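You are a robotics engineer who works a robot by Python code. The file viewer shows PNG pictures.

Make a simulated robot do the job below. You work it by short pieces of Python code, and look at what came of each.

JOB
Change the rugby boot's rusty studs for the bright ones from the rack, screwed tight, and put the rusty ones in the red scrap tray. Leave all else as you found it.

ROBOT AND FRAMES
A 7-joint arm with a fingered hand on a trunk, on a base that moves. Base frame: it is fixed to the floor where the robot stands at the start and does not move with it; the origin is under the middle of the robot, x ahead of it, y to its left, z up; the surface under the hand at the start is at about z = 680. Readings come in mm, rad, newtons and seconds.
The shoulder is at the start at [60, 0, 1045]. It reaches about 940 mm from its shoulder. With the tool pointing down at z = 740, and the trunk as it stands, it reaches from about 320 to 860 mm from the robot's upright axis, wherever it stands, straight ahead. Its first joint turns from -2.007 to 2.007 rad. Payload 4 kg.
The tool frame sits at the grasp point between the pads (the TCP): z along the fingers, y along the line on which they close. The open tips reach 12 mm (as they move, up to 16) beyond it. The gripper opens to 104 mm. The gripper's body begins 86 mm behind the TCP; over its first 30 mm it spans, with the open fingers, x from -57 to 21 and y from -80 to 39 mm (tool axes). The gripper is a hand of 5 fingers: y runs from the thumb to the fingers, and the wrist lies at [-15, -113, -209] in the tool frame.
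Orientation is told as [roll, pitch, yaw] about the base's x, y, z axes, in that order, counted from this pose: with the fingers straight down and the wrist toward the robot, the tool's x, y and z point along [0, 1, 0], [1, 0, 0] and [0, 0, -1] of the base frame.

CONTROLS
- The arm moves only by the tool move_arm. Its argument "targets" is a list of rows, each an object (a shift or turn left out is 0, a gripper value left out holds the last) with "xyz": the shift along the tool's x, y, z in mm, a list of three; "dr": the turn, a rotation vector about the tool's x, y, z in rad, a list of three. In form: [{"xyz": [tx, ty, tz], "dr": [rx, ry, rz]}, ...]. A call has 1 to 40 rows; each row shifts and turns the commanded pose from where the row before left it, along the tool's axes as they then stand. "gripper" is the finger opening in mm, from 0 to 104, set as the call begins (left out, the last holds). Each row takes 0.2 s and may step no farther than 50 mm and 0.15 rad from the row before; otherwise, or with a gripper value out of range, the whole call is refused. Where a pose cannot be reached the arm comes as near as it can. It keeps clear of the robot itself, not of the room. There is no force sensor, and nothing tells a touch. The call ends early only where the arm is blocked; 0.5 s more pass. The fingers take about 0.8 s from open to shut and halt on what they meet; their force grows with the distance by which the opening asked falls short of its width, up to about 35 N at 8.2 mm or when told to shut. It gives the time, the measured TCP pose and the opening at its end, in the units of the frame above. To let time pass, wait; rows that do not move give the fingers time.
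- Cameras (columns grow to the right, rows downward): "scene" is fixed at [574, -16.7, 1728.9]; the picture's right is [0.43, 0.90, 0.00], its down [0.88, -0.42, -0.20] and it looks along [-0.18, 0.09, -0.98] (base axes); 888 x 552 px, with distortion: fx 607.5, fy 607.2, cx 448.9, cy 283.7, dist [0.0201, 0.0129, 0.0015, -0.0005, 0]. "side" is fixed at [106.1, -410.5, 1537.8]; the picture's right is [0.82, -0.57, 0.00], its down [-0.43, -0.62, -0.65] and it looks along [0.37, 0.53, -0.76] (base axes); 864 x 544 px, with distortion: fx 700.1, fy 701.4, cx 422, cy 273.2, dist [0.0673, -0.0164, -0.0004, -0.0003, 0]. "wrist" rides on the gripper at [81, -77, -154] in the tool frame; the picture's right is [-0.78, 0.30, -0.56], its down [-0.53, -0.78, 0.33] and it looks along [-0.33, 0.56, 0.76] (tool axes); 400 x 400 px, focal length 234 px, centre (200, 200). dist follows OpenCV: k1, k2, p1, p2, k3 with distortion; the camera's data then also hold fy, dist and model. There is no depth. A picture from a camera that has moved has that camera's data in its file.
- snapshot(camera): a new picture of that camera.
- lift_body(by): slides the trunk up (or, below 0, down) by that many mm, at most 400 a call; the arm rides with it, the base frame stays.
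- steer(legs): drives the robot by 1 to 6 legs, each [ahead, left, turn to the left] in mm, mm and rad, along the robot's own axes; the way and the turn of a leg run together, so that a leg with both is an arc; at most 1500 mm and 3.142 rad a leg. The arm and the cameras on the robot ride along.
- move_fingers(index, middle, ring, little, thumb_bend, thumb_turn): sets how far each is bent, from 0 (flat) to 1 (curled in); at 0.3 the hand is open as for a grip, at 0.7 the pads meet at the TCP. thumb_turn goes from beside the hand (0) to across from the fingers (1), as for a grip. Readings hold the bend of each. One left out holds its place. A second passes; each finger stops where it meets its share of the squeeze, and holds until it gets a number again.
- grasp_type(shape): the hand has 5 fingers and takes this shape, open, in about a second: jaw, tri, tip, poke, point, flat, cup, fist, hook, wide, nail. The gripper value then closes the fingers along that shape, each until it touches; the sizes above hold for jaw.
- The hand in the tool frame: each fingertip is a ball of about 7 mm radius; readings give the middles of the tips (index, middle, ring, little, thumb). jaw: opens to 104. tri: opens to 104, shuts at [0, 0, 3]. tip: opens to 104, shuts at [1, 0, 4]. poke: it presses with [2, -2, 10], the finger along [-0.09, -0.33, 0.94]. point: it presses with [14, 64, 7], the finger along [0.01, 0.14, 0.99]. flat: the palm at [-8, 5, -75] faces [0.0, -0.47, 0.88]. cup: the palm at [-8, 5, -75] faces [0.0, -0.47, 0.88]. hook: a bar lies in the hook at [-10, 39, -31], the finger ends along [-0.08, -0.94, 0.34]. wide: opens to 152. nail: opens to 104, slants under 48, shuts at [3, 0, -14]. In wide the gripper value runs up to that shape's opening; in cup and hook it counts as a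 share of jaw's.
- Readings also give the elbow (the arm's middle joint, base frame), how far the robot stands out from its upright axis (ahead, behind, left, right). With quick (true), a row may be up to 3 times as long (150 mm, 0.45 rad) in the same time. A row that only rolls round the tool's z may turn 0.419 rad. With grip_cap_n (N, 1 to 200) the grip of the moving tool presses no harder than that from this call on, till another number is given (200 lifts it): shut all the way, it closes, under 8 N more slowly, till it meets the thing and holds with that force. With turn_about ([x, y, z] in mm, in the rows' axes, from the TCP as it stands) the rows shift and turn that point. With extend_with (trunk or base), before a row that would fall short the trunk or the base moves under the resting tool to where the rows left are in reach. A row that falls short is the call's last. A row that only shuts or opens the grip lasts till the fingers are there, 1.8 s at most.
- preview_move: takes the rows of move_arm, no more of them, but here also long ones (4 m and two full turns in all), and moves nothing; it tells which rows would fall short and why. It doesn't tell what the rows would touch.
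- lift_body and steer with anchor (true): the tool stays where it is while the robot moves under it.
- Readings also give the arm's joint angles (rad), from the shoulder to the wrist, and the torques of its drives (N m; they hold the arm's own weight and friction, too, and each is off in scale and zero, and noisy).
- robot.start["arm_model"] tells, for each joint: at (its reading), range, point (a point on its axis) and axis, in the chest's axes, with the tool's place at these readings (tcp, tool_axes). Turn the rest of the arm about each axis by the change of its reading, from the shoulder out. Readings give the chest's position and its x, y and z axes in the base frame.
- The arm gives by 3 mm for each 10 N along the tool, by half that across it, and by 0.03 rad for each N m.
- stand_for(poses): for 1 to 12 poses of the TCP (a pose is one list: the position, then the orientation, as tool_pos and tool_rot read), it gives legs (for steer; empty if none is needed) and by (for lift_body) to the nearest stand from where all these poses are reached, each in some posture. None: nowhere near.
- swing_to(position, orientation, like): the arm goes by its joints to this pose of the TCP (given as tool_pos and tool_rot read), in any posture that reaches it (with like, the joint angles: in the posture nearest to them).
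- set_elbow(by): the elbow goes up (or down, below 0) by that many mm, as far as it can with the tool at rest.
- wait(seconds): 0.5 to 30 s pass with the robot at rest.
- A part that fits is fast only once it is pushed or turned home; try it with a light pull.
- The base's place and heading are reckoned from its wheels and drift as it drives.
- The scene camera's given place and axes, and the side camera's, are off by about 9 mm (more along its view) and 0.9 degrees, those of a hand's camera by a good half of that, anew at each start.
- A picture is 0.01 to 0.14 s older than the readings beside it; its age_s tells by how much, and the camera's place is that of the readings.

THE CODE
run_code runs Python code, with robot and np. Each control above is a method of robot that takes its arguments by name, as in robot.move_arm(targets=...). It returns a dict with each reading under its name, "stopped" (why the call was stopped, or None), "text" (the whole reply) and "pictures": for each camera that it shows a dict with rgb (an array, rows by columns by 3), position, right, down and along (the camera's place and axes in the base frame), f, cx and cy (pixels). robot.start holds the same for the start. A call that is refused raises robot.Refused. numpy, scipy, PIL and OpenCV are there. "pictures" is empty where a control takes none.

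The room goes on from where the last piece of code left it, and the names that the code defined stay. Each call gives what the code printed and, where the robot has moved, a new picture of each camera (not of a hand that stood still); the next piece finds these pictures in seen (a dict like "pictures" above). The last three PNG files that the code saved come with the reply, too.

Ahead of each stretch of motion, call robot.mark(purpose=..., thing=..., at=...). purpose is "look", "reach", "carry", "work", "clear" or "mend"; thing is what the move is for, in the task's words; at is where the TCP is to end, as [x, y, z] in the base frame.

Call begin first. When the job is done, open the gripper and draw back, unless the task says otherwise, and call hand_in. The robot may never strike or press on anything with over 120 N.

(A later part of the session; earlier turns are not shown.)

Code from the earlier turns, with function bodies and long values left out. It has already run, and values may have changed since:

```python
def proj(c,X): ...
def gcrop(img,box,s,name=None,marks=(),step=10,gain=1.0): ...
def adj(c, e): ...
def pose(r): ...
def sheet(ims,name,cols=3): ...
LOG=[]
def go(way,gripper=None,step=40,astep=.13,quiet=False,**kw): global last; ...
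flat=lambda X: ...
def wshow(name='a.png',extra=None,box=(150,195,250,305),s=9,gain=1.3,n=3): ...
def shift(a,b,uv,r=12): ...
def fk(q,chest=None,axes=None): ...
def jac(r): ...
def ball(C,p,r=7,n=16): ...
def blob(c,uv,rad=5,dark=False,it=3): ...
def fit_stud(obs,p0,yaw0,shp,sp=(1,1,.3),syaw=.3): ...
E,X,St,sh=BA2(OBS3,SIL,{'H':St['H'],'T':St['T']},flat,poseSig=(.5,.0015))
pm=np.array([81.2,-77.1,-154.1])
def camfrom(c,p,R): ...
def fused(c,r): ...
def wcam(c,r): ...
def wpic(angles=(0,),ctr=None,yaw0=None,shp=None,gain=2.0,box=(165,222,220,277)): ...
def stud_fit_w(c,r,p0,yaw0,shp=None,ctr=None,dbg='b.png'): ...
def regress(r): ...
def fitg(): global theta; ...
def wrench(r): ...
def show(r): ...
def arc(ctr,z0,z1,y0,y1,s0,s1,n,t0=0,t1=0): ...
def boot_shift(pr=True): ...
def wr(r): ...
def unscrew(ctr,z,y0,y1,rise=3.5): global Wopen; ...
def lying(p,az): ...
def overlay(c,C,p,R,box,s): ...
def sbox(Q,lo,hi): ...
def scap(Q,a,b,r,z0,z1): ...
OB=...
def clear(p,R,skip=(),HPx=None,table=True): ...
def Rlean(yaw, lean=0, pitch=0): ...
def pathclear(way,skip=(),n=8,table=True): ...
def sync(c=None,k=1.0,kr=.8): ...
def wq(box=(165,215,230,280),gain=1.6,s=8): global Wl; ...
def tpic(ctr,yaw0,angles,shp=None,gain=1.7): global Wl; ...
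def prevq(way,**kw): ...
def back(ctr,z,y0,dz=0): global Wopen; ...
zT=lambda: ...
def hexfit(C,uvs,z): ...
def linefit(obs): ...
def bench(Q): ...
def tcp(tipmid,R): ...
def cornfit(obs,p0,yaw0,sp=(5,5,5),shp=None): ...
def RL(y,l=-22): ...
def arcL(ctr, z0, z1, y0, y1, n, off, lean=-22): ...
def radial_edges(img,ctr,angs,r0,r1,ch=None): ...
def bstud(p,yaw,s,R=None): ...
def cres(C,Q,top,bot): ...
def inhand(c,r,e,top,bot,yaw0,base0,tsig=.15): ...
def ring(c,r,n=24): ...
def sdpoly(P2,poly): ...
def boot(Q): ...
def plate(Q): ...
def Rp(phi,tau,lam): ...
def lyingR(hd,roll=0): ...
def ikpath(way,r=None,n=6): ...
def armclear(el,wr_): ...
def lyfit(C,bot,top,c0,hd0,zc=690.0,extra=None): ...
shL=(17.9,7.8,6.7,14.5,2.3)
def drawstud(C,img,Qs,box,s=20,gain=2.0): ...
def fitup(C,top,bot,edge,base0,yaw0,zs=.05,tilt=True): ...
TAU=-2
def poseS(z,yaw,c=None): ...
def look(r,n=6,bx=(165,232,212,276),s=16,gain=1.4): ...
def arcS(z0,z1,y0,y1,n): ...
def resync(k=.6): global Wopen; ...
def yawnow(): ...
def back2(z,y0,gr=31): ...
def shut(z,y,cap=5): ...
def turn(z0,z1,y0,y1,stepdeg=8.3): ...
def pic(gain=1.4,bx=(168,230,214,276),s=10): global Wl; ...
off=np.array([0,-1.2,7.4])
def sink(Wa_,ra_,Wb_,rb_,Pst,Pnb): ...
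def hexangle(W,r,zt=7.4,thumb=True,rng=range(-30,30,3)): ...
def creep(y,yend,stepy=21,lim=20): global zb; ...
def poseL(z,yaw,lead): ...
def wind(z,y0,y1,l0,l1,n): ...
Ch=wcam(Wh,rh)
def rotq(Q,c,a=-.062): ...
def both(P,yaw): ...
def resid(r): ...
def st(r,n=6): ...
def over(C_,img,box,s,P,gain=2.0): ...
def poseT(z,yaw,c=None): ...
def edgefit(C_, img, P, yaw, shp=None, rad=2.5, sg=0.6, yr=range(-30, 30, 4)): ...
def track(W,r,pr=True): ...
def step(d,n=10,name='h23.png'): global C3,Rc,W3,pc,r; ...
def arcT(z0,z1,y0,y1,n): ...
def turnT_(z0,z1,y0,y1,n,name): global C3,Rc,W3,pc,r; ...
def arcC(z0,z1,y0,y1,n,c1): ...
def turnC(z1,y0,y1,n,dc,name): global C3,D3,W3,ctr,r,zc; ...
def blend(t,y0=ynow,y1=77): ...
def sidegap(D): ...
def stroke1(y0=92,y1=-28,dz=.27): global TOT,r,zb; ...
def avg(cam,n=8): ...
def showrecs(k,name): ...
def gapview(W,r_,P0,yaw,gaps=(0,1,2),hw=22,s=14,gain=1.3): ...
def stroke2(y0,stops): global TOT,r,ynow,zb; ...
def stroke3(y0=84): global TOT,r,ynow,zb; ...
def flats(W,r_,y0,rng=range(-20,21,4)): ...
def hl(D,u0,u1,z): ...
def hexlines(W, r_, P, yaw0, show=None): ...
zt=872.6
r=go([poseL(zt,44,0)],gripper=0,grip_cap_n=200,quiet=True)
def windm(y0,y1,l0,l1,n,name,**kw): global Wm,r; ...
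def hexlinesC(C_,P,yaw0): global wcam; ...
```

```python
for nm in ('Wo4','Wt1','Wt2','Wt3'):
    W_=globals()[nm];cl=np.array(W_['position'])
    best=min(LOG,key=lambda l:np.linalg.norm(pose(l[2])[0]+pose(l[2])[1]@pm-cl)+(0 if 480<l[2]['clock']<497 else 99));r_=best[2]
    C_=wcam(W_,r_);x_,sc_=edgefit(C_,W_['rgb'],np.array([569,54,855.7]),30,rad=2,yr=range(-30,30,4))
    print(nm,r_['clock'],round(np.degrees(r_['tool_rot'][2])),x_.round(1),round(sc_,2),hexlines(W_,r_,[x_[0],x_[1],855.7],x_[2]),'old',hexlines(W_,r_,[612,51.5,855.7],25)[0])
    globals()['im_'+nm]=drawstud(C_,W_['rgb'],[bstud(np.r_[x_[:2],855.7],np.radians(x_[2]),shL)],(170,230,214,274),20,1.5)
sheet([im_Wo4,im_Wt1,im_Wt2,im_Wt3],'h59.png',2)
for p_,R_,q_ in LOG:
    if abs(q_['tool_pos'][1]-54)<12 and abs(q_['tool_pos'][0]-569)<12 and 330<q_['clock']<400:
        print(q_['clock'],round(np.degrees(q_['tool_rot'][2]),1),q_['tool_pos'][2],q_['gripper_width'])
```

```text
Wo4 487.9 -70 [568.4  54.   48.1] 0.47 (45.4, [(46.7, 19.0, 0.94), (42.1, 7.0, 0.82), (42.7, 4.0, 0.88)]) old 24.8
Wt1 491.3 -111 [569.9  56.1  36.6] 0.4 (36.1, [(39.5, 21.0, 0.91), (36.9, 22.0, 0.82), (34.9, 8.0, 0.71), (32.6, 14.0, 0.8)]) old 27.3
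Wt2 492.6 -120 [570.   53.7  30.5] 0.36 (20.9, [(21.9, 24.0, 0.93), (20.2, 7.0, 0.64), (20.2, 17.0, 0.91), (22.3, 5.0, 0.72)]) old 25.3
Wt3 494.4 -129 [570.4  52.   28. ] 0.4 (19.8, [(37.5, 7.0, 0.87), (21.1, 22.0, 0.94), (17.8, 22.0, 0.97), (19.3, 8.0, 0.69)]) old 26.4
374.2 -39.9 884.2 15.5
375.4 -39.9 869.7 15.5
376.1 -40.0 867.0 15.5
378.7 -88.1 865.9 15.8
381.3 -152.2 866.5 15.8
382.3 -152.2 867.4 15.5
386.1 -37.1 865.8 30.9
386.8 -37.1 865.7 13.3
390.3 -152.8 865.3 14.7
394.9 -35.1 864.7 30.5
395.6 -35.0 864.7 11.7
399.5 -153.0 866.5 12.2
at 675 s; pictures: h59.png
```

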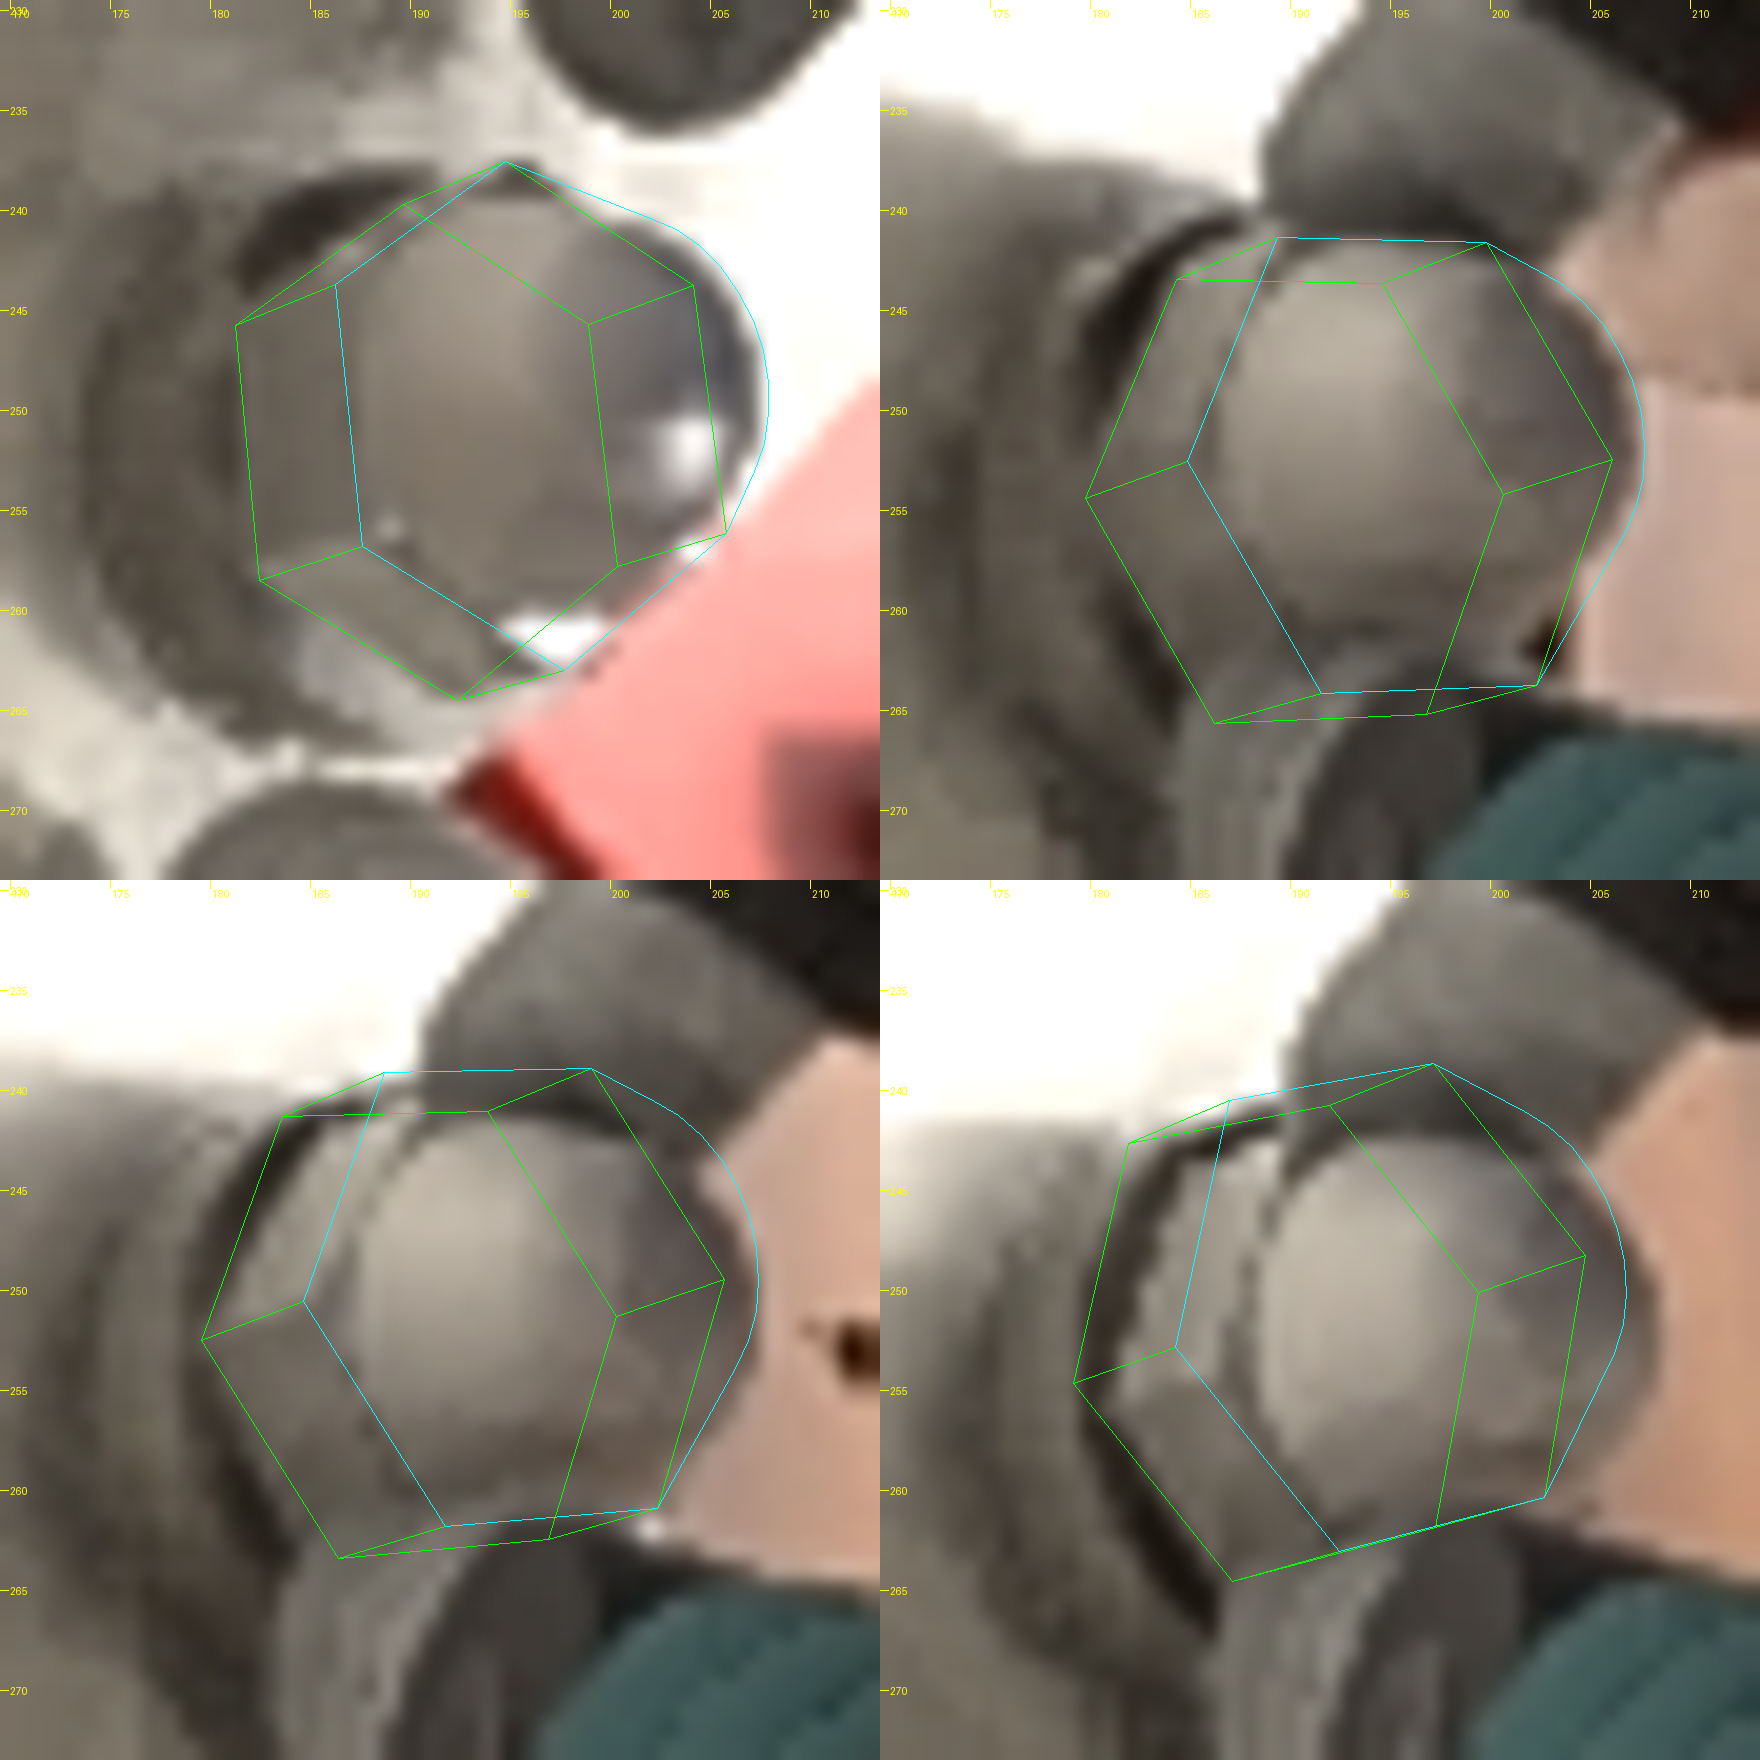

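```python
robot.mark(purpose='mend',thing='regrip the toe stud after the fingers slipped off',at=poseS(873,33)[0].round().tolist())
zt=872.6
r=go([poseL(zt+.3,-4,-4),poseL(zt+.3,-2,0)]+[poseL(zt+.3-.3*i/5,-2+35*i/5,.9*i/5) for i in range(1,6)],gripper=31,quiet=True)
Wt,pf,Rf=st(r,12);rt=r;print(pf+Rf@off)
Ct=wcam(Wt,r);xt,sc_=edgefit(Ct,Wt['rgb'],np.array([610,-150.6,873.2]),30,rad=2,yr=range(-8,9,4));print(xt,'stud in tool',Rf.T@(np.r_[xt[:2],873.2]-pf))
for k,P in (('toe',[xt[0],xt[1],873.2]),('A',[555.5,-147,873.4]),('C',[553,-85,873.4])): print('  ',k,hexlines(Wt,r,P,28))
print(radial_edges(Wt['rgb'],(200,250),[-40,-20,0,20],6,12).round(1))
sheet([gcrop(Wt['rgb'],(168,222,218,278),16,None,gain=1.2,step=5),drawstud(Ct,Wt['rgb'],[bstud(np.r_[xt[:2],873.2],np.radians(xt[2]),shL)],(168,222,218,278),16,1.2)],'h60.png',2)
```

```text
tipmid [ 610.82 -149.05  874.64] F base [-0.4 -0.2 -0.6] tips [0.0, 22.7, 4.1] [0.5, -22.5, 2.1] w 33.6
[ 610.34 -149.38  870.92]
[ 610.3  -150.2    30.79] stud in tool [-0.68 -1.6   5.11]
   toe (29.9, [(27.3, 8.0, 0.85), (32.5, 4.0, 0.74), (27.1, 38.0, 0.92), (33.4, 21.0, 0.96)])
   A (26.9, [(27.1, 10.0, 0.87), (26.1, 6.0, 0.92), (27.2, 5.0, 0.92), (26.9, 14.0, 0.93), (27.1, 12.0, 0.92)])
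   C (26.2, [(27.9, 5.0, 0.68), (26.5, 6.0, 0.94), (26.2, 17.0, 0.98), (26.5, 7.0, 0.95), (23.5, 8.0, 0.68)])
[[207.5 243.7]
 [209.4 246.6]
 [210.3 250. ]
 [209.4 253.4]]
at 677 s; pictures: scene, wrist, side, h60.png
```

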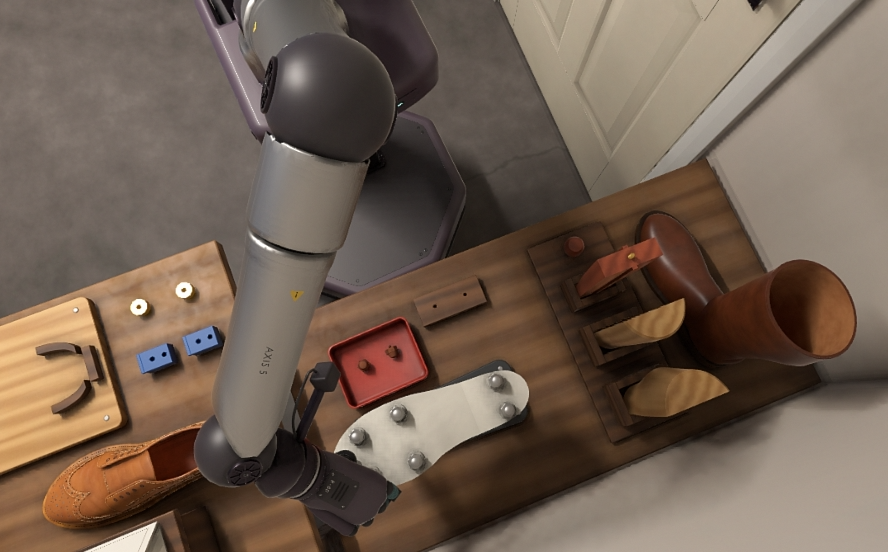

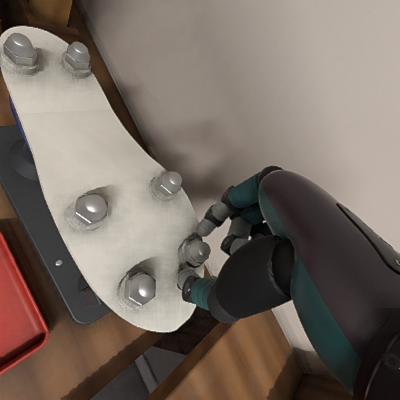

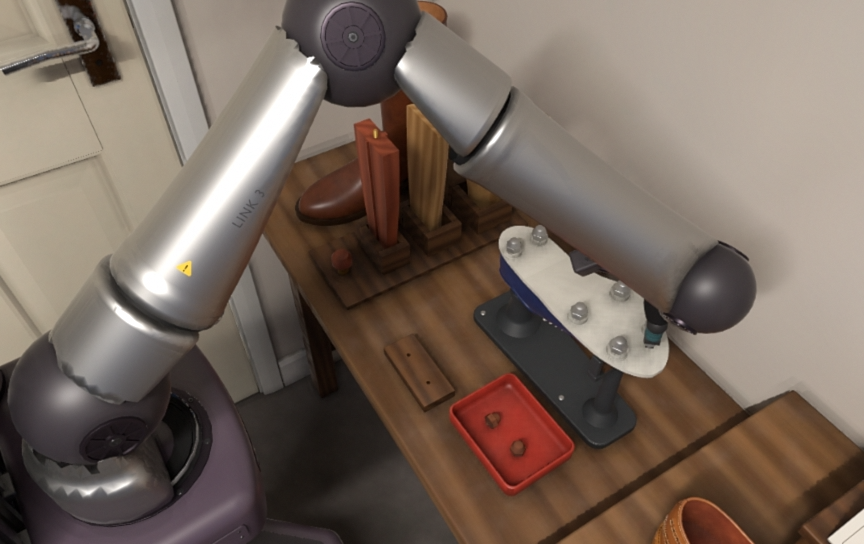

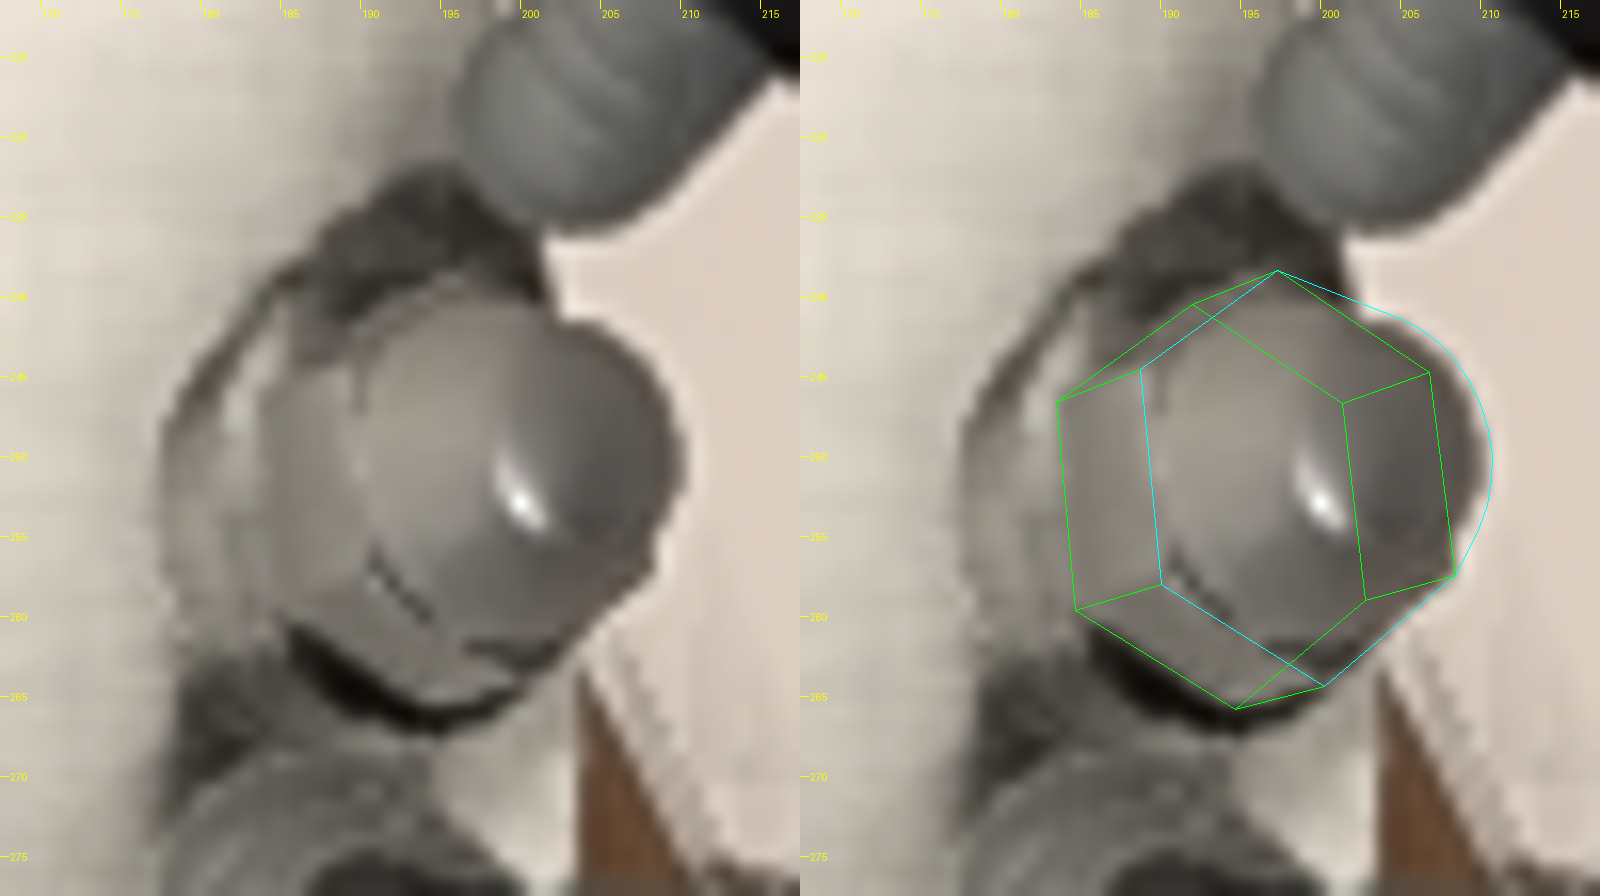

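```python
zt=873.2
p_end,_=poseS(zt,-11)
robot.mark(purpose='work',thing='bright stud in the toe socket: screw tight',at=[round(float(v),1) for v in p_end])
r=go([poseL(zt,33,.9)],gripper=0,grip_cap_n=200,quiet=True)
print(r['fingertips'][0],r['fingertips'][4],r['gripper_width'])
windm(33,-3,.9,.9,6,'x.png')
```

```text
[-0.2, 13.0, 4.2] [-0.4, -15.7, 2.0] 16.4
yaw -3 tips [ 3.3 10.2  3.2] [ -5.6 -14.3   2.3] F [-4.4  2.3  3.3] Tz -0.31 flats 26.0 stud in tool [-1.4 -2.7  6.7] 26.4
at 681 s; pictures: scene, wrist, side, x.png
```

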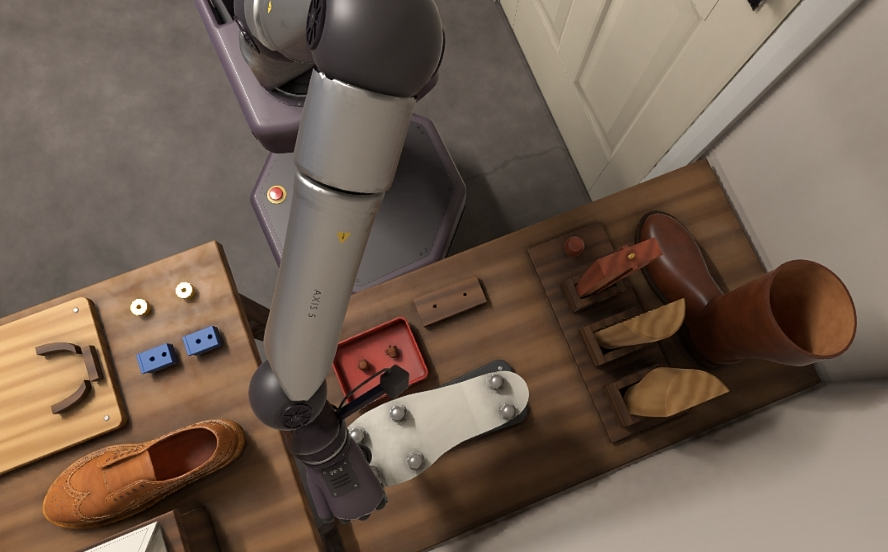

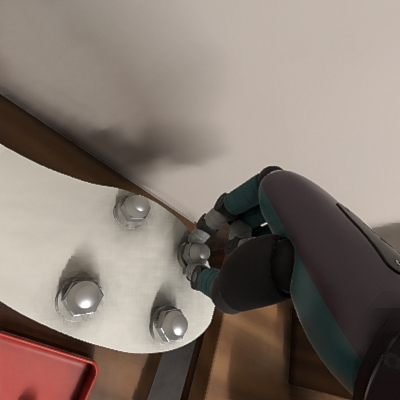

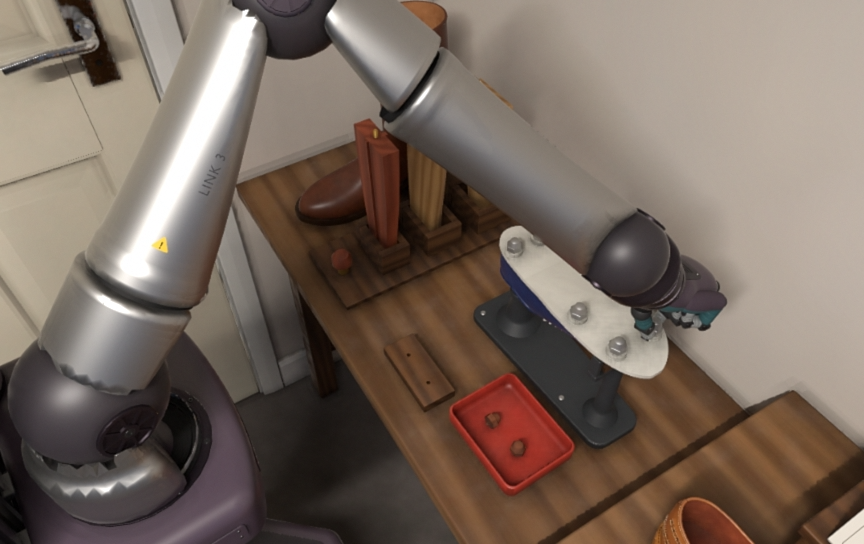

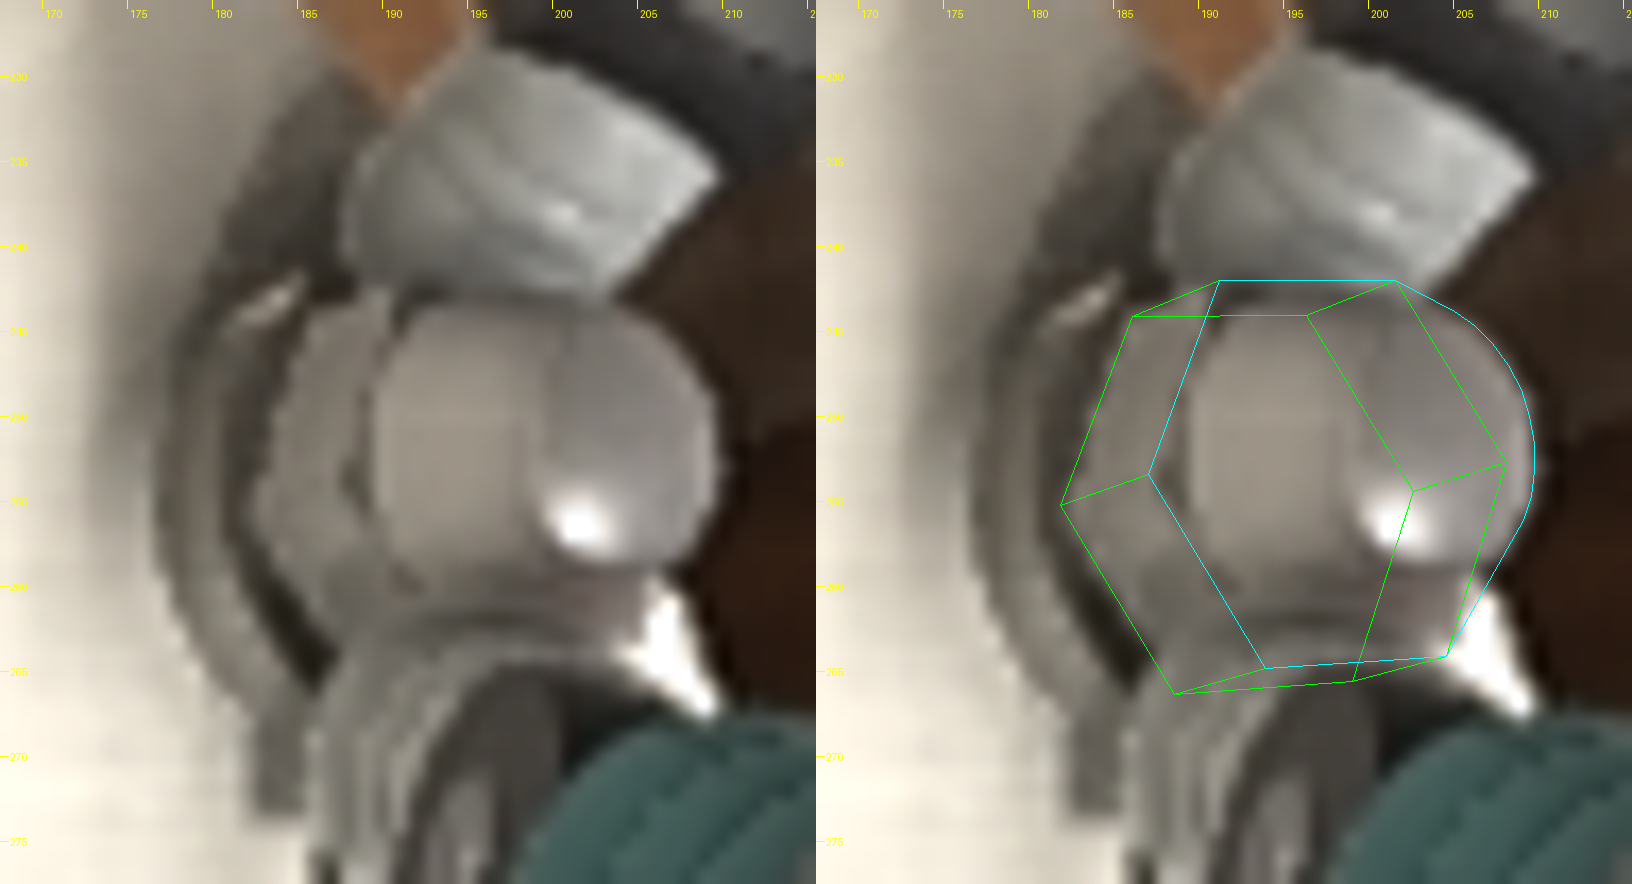

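```python
windm(-3,-11,.9,-2.2,2,'x.png')
```

```text
yaw -11 tips [1.7 9.5 2.4] [ -7.4 -15.6   1.7] F [-10.4   2.5   0.9] Tz -0.51 flats 25.2 stud in tool [-2.8 -3.   7.3] 27.6
at 682 s; pictures: scene, wrist, side, x.png
```

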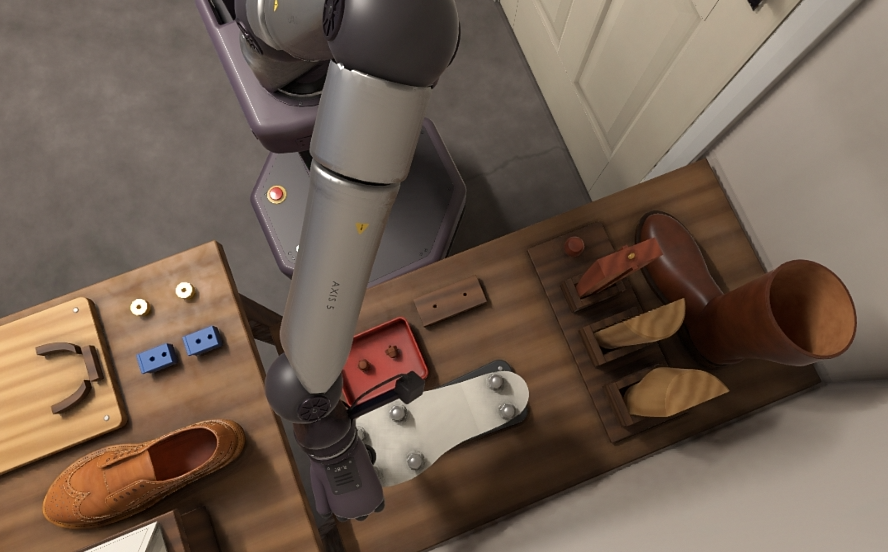

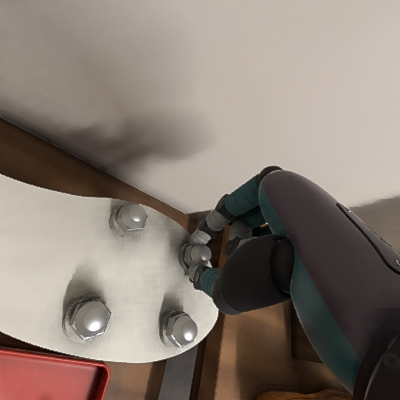

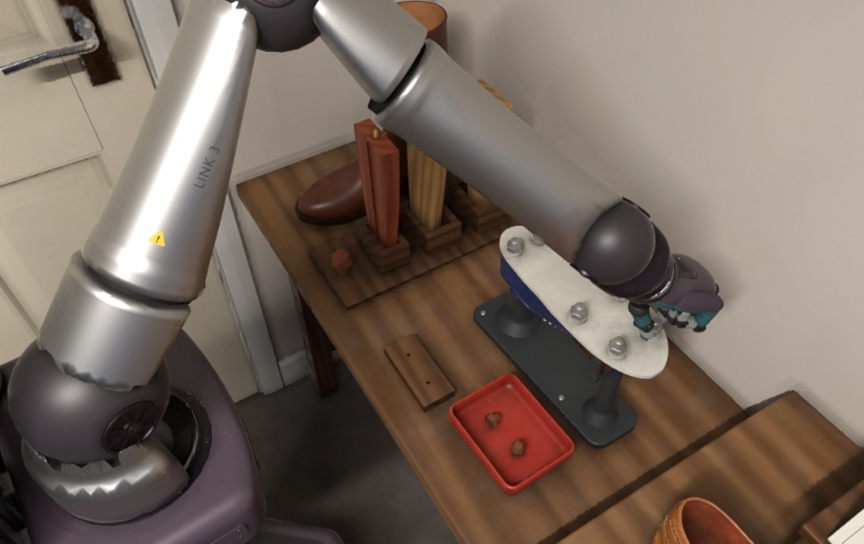

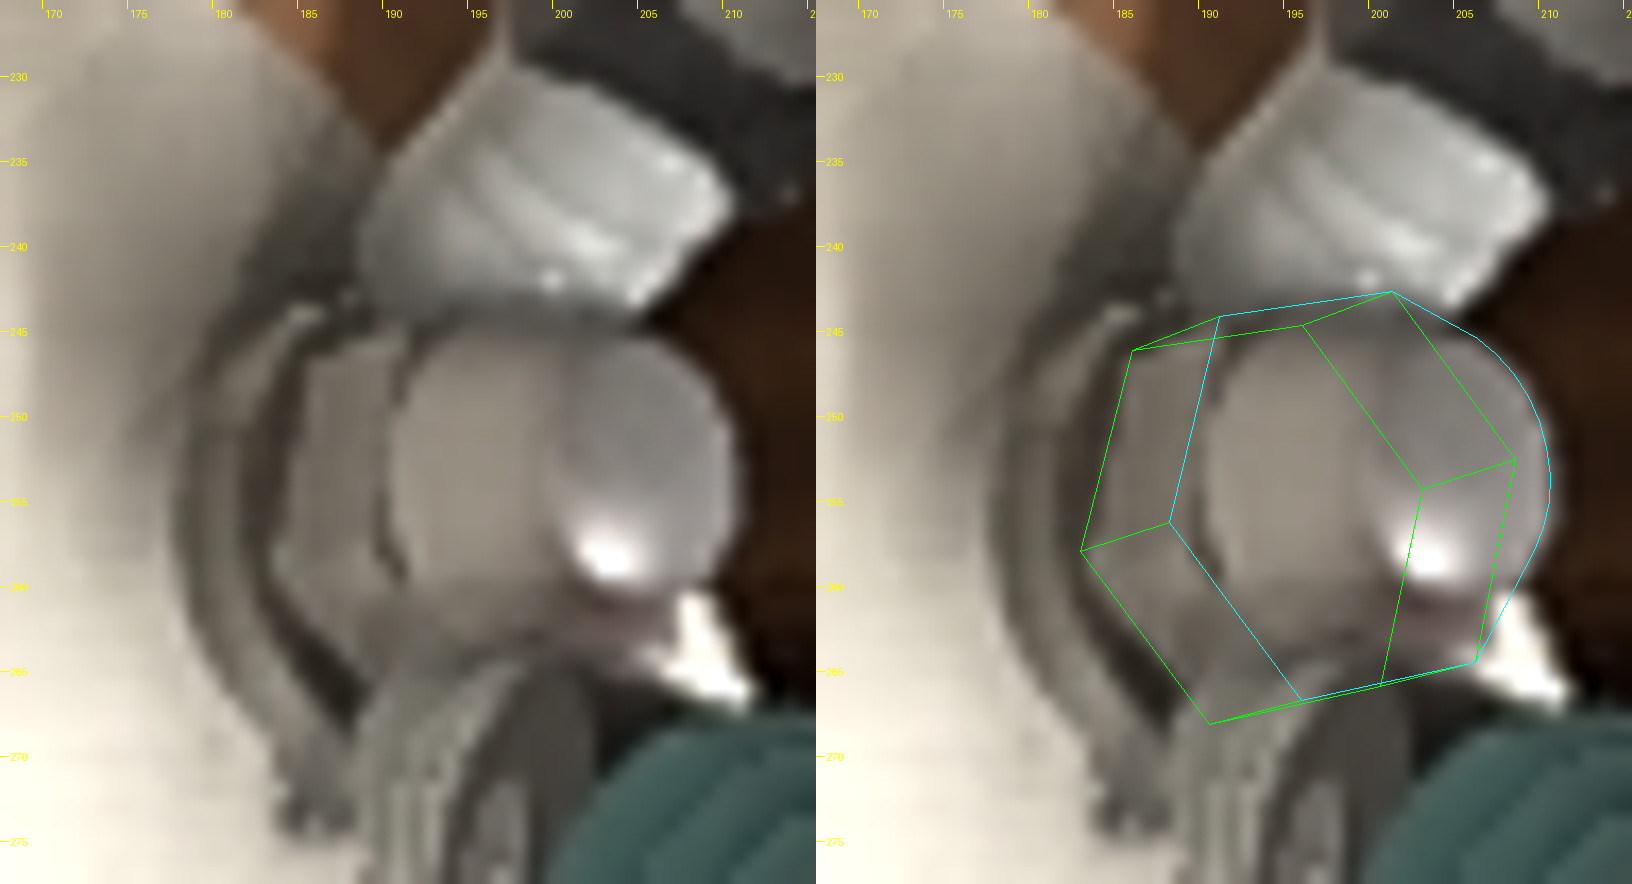

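```python
windm(-11,-16,-2.2,-5,1,'x.png')
print(r['joint angles'],r['tool_pos'],r['tool_rot'])
```

```text
yaw -16 tips [3.3 9.6 2.6] [ -9.4 -14.1   1.8] F [-15.8   1.9   0.7] Tz -0.41 flats 34.5 stud in tool [-3.  -3.   6.2] 27.5
[-0.281, 0.773, -0.803, 1.744, -1.616, -0.461, 1.915] [611.8, -149.4, 880.0] [0.005, -0.037, -0.26]
at 683 s; pictures: scene, wrist, side, x.png
```

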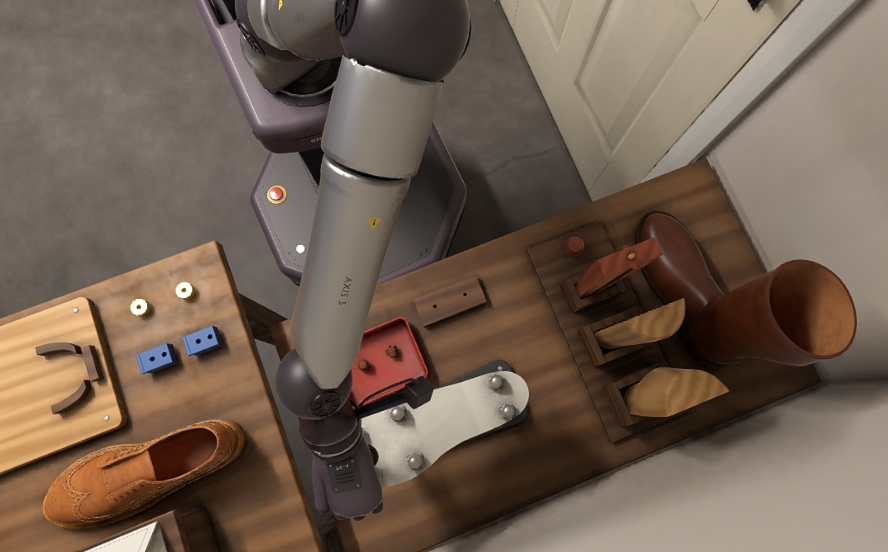

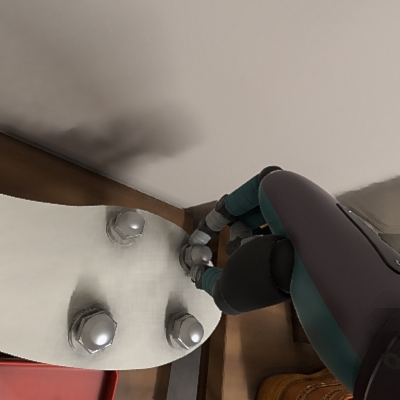

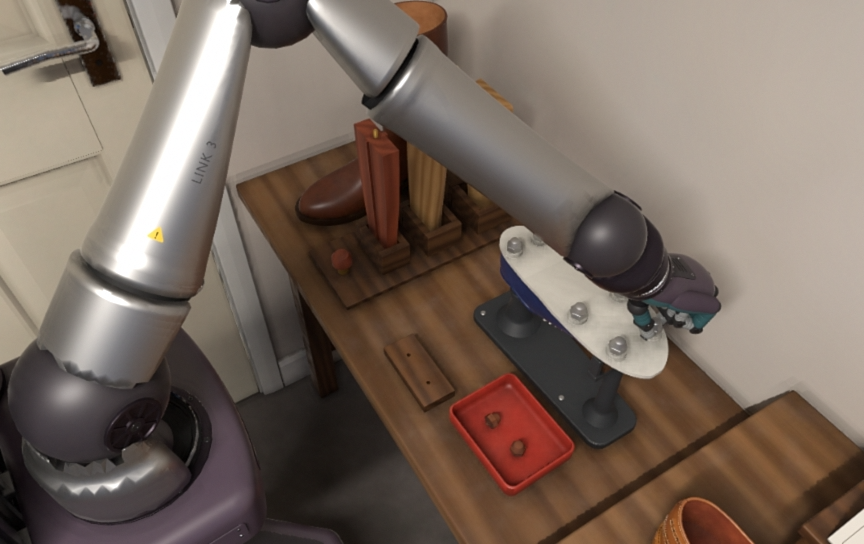

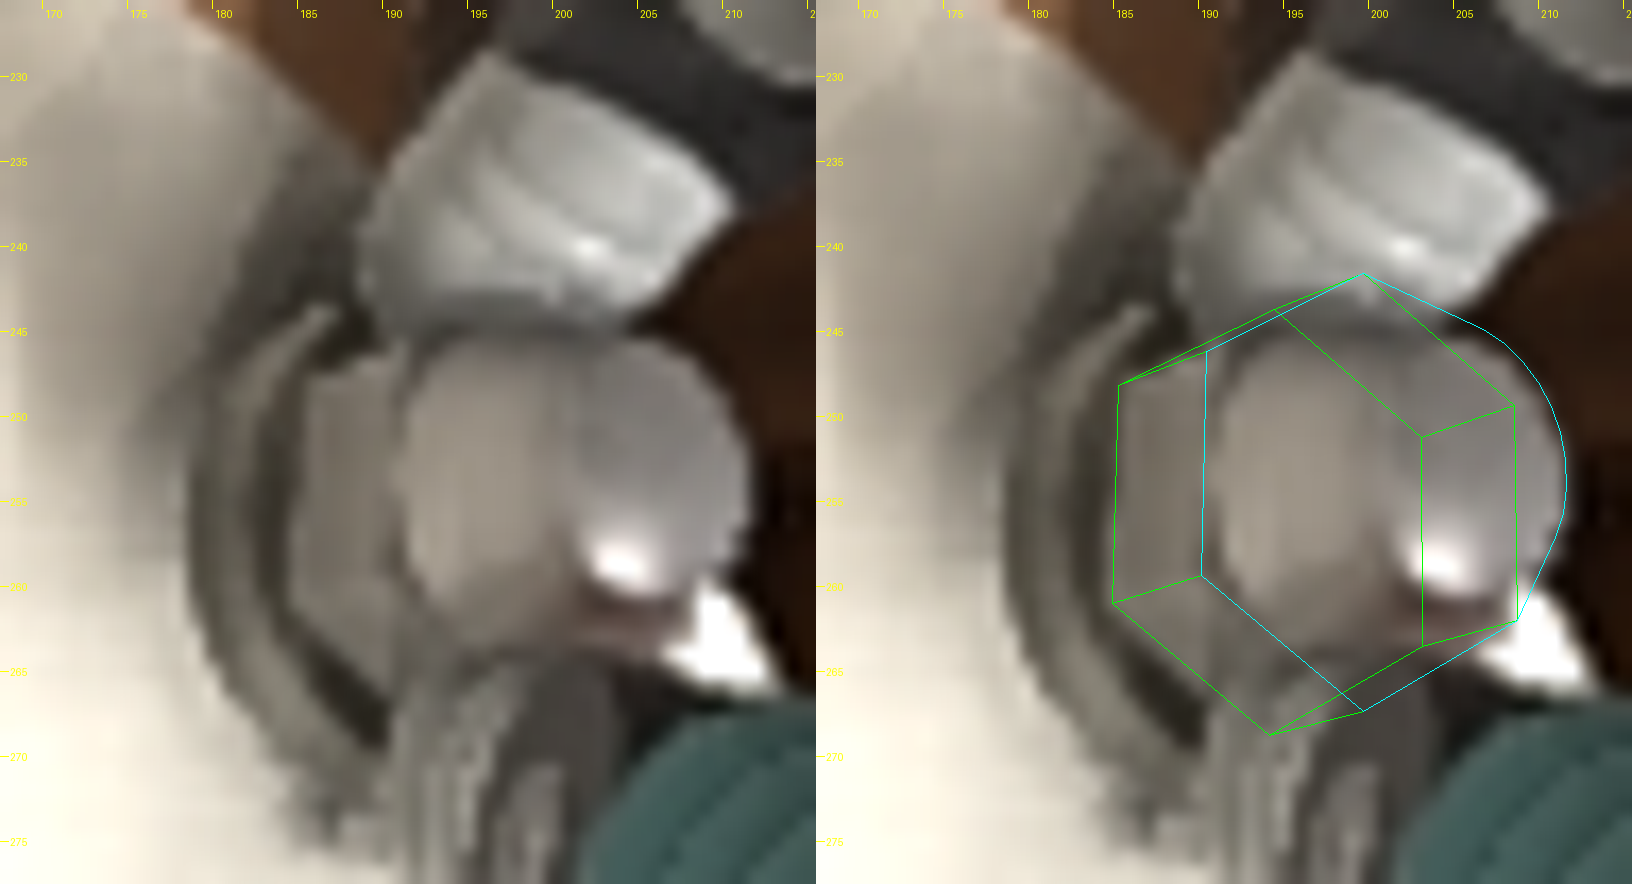

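```python
Rr=Rp(0,TAU,0) if True else None
print(list(OB.keys()) if isinstance(OB,dict) else len(OB))
p1,R1=poseL(zt+45,-16,-1)[:2]
way=[(p1,R1),(np.array([560.,-125,975]),Rp(-5,TAU,0)),(np.array([480.,-90,1010]),Rp(8,TAU,0))]
pathclear(way)
```

```text
['plate', 'post1', 'post2', 'red', 'tree2', 'tree3', 'boxes', 'knob', 'tall', 'tallfoot', 'rack', 'wall', 'studs', 'bench', 'shoe', 'box', 'bar', 'boot', 'tray', 'board', 'sidewall']
  seg [ 610. -151.  926.] (np.float64(0.12), ('boot', (5.6, 22)))
  seg [ 560. -125.  975.] (np.float64(0.12), ('studs', (33.0, 22)))
  seg [ 480.  -90. 1010.] (np.float64(0.12), ('studs', (79.6, 0)))
at 683 s; pictures: none, as the robot has not moved
```

```python
robot.mark(purpose='clear',thing='bright stud in the toe socket',at=[480,-90,1010])
r=go([poseL(zt,-16,-3.5),poseL(zt,-16,-2),poseL(zt,-16,-1.5)],gripper=35,quiet=True)
print(r['fingertips'][0],r['fingertips'][4],r['gripper_width'],wr(r)[0].round(1),r['stopped'])
if r['gripper_width']>30:
    r=go([poseL(zt+12,-16,-1.5),poseL(zt+45,-16,-1)],quiet=True)
    print(r['tool_pos'],r['stopped'],wr(r)[0].round(1))
Wm=avg('wrist',14)
for nm,P in (('toe',[610,-150.4,873.2]),('A',[555.5,-147,873.4]),('C',[553,-85,873.4])):
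    try: print(nm,hexlines(Wm,r,P,28))
    except Exception as e: print(nm,e)
C_=wcam(Wm,r);u=proj(C_,np.array([[610,-150.4,876],[555.5,-147,876],[553,-85,876]]));print(u)
sheet([gcrop(Wm['rgb'],(int(a-24),int(b-24),int(a+24),int(b+24)),13,None,gain=1.3,step=10) for a,b in u],'x.png',3)
```

```text
[1.2, 24.9, 4.1] [-1.3, -24.9, 4.1] 37.9 [0.2 0.8 1.8] None
[609.3, -152.5, 924.0] None [0.6 0.9 1.6]
toe (27.8, [(17.3, 5.0, 0.86), (31.2, 4.0, 0.88), (29.0, 13.0, 0.93), (29.0, 5.0, 0.88), (26.7, 13.0, 0.78)])
A (24.2, [(21.2, 8.0, 0.79), (24.6, 8.0, 0.92), (25.8, 14.0, 0.86), (16.4, 10.0, 0.82), (27.2, 19.0, 0.89), (24.2, 10.0, 0.69)])
C (25.6, [(26.8, 15.0, 0.74), (22.6, 9.0, 0.66), (26.7, 8.0, 0.64), (25.9, 13.0, 0.68), (24.9, 9.0, 0.81), (25.9, 20.0, 0.92), (24.9, 18.0, 0.86)])
[[166.93 259.1 ]
 [155.71 323.15]
 [ 75.55 322.88]]
at 685 s; pictures: scene, wrist, side, x.png
```

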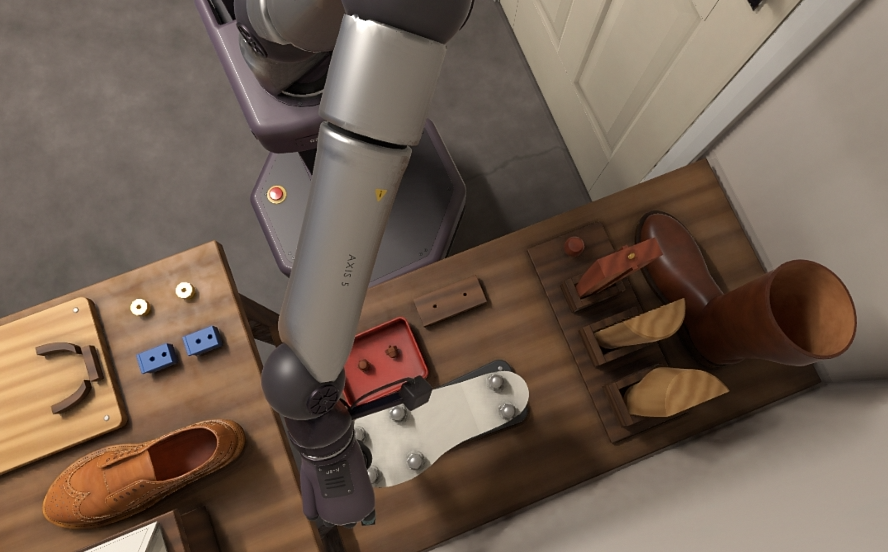

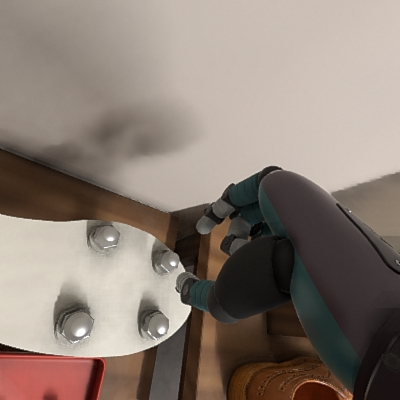

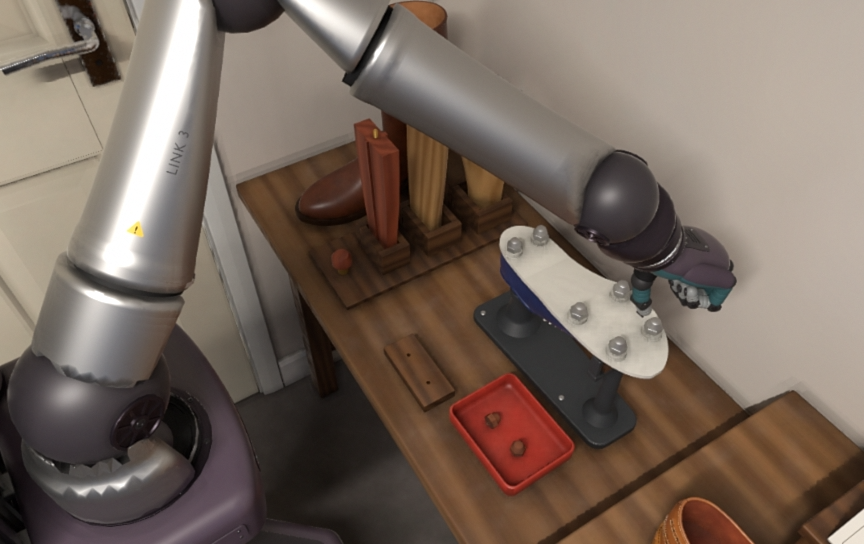

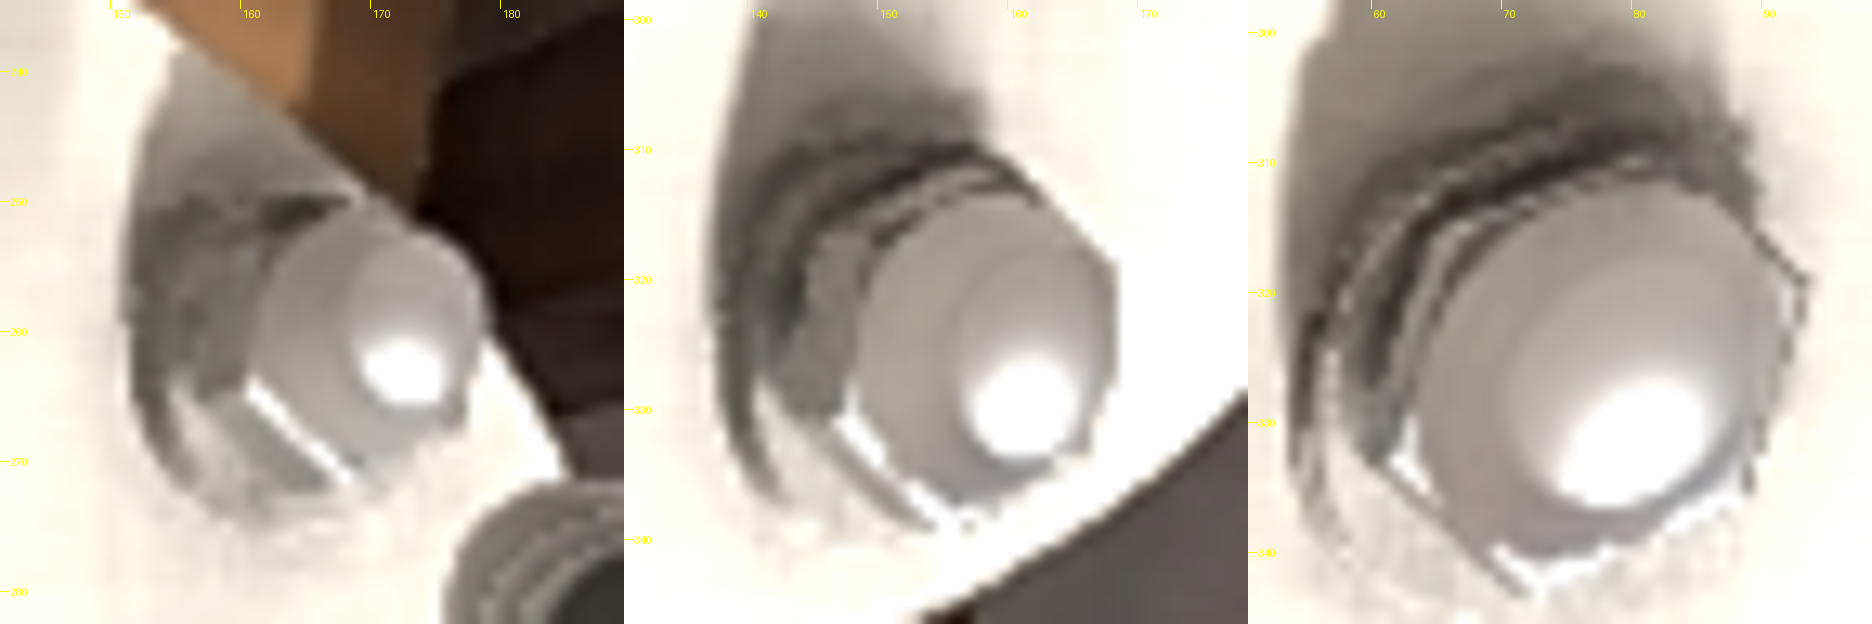

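```python
way=[(np.array([560.,-125,975]),Rp(-5,TAU,0)),(np.array([480.,-90,1010]),Rp(8,TAU,0))]
print([ (q.round(2), armclear(e,w)) for q,e,w in ikpath(way)])
r=go(way,gripper=60)
```

```text
[(array([-0.45,  0.49, -0.99,  1.85, -1.95, -0.6 ,  2.  ]), [(268.1, 'studs'), (280.7, 'wall')]), (array([-0.67,  0.15, -1.12,  2.04, -2.25, -0.61,  1.95]), [(331.9, 'studs'), (344.5, 'boot')])]
t 686.4 pos [479.6, -87.1, 1009.5] yaw 8.0 w 57.2 stop None
  meas-cmd(tool) [ 2.93 -0.01  0.49] [-2.7 -2.5 -0.7] tips [0.0, 37.5, 4.3] [-0.1, -38.5, 3.0]
   F(tool) [-0.5  0.4  1.9]  Tz(up) -0.07 res [ 0.2  0.8  0.3 -0.5 -0.1 -0.   0. ] q [-0.642, 0.14, -1.091, 2.044, -2.25, -0.6, 1.95]
at 686 s; pictures: scene, wrist, side
```

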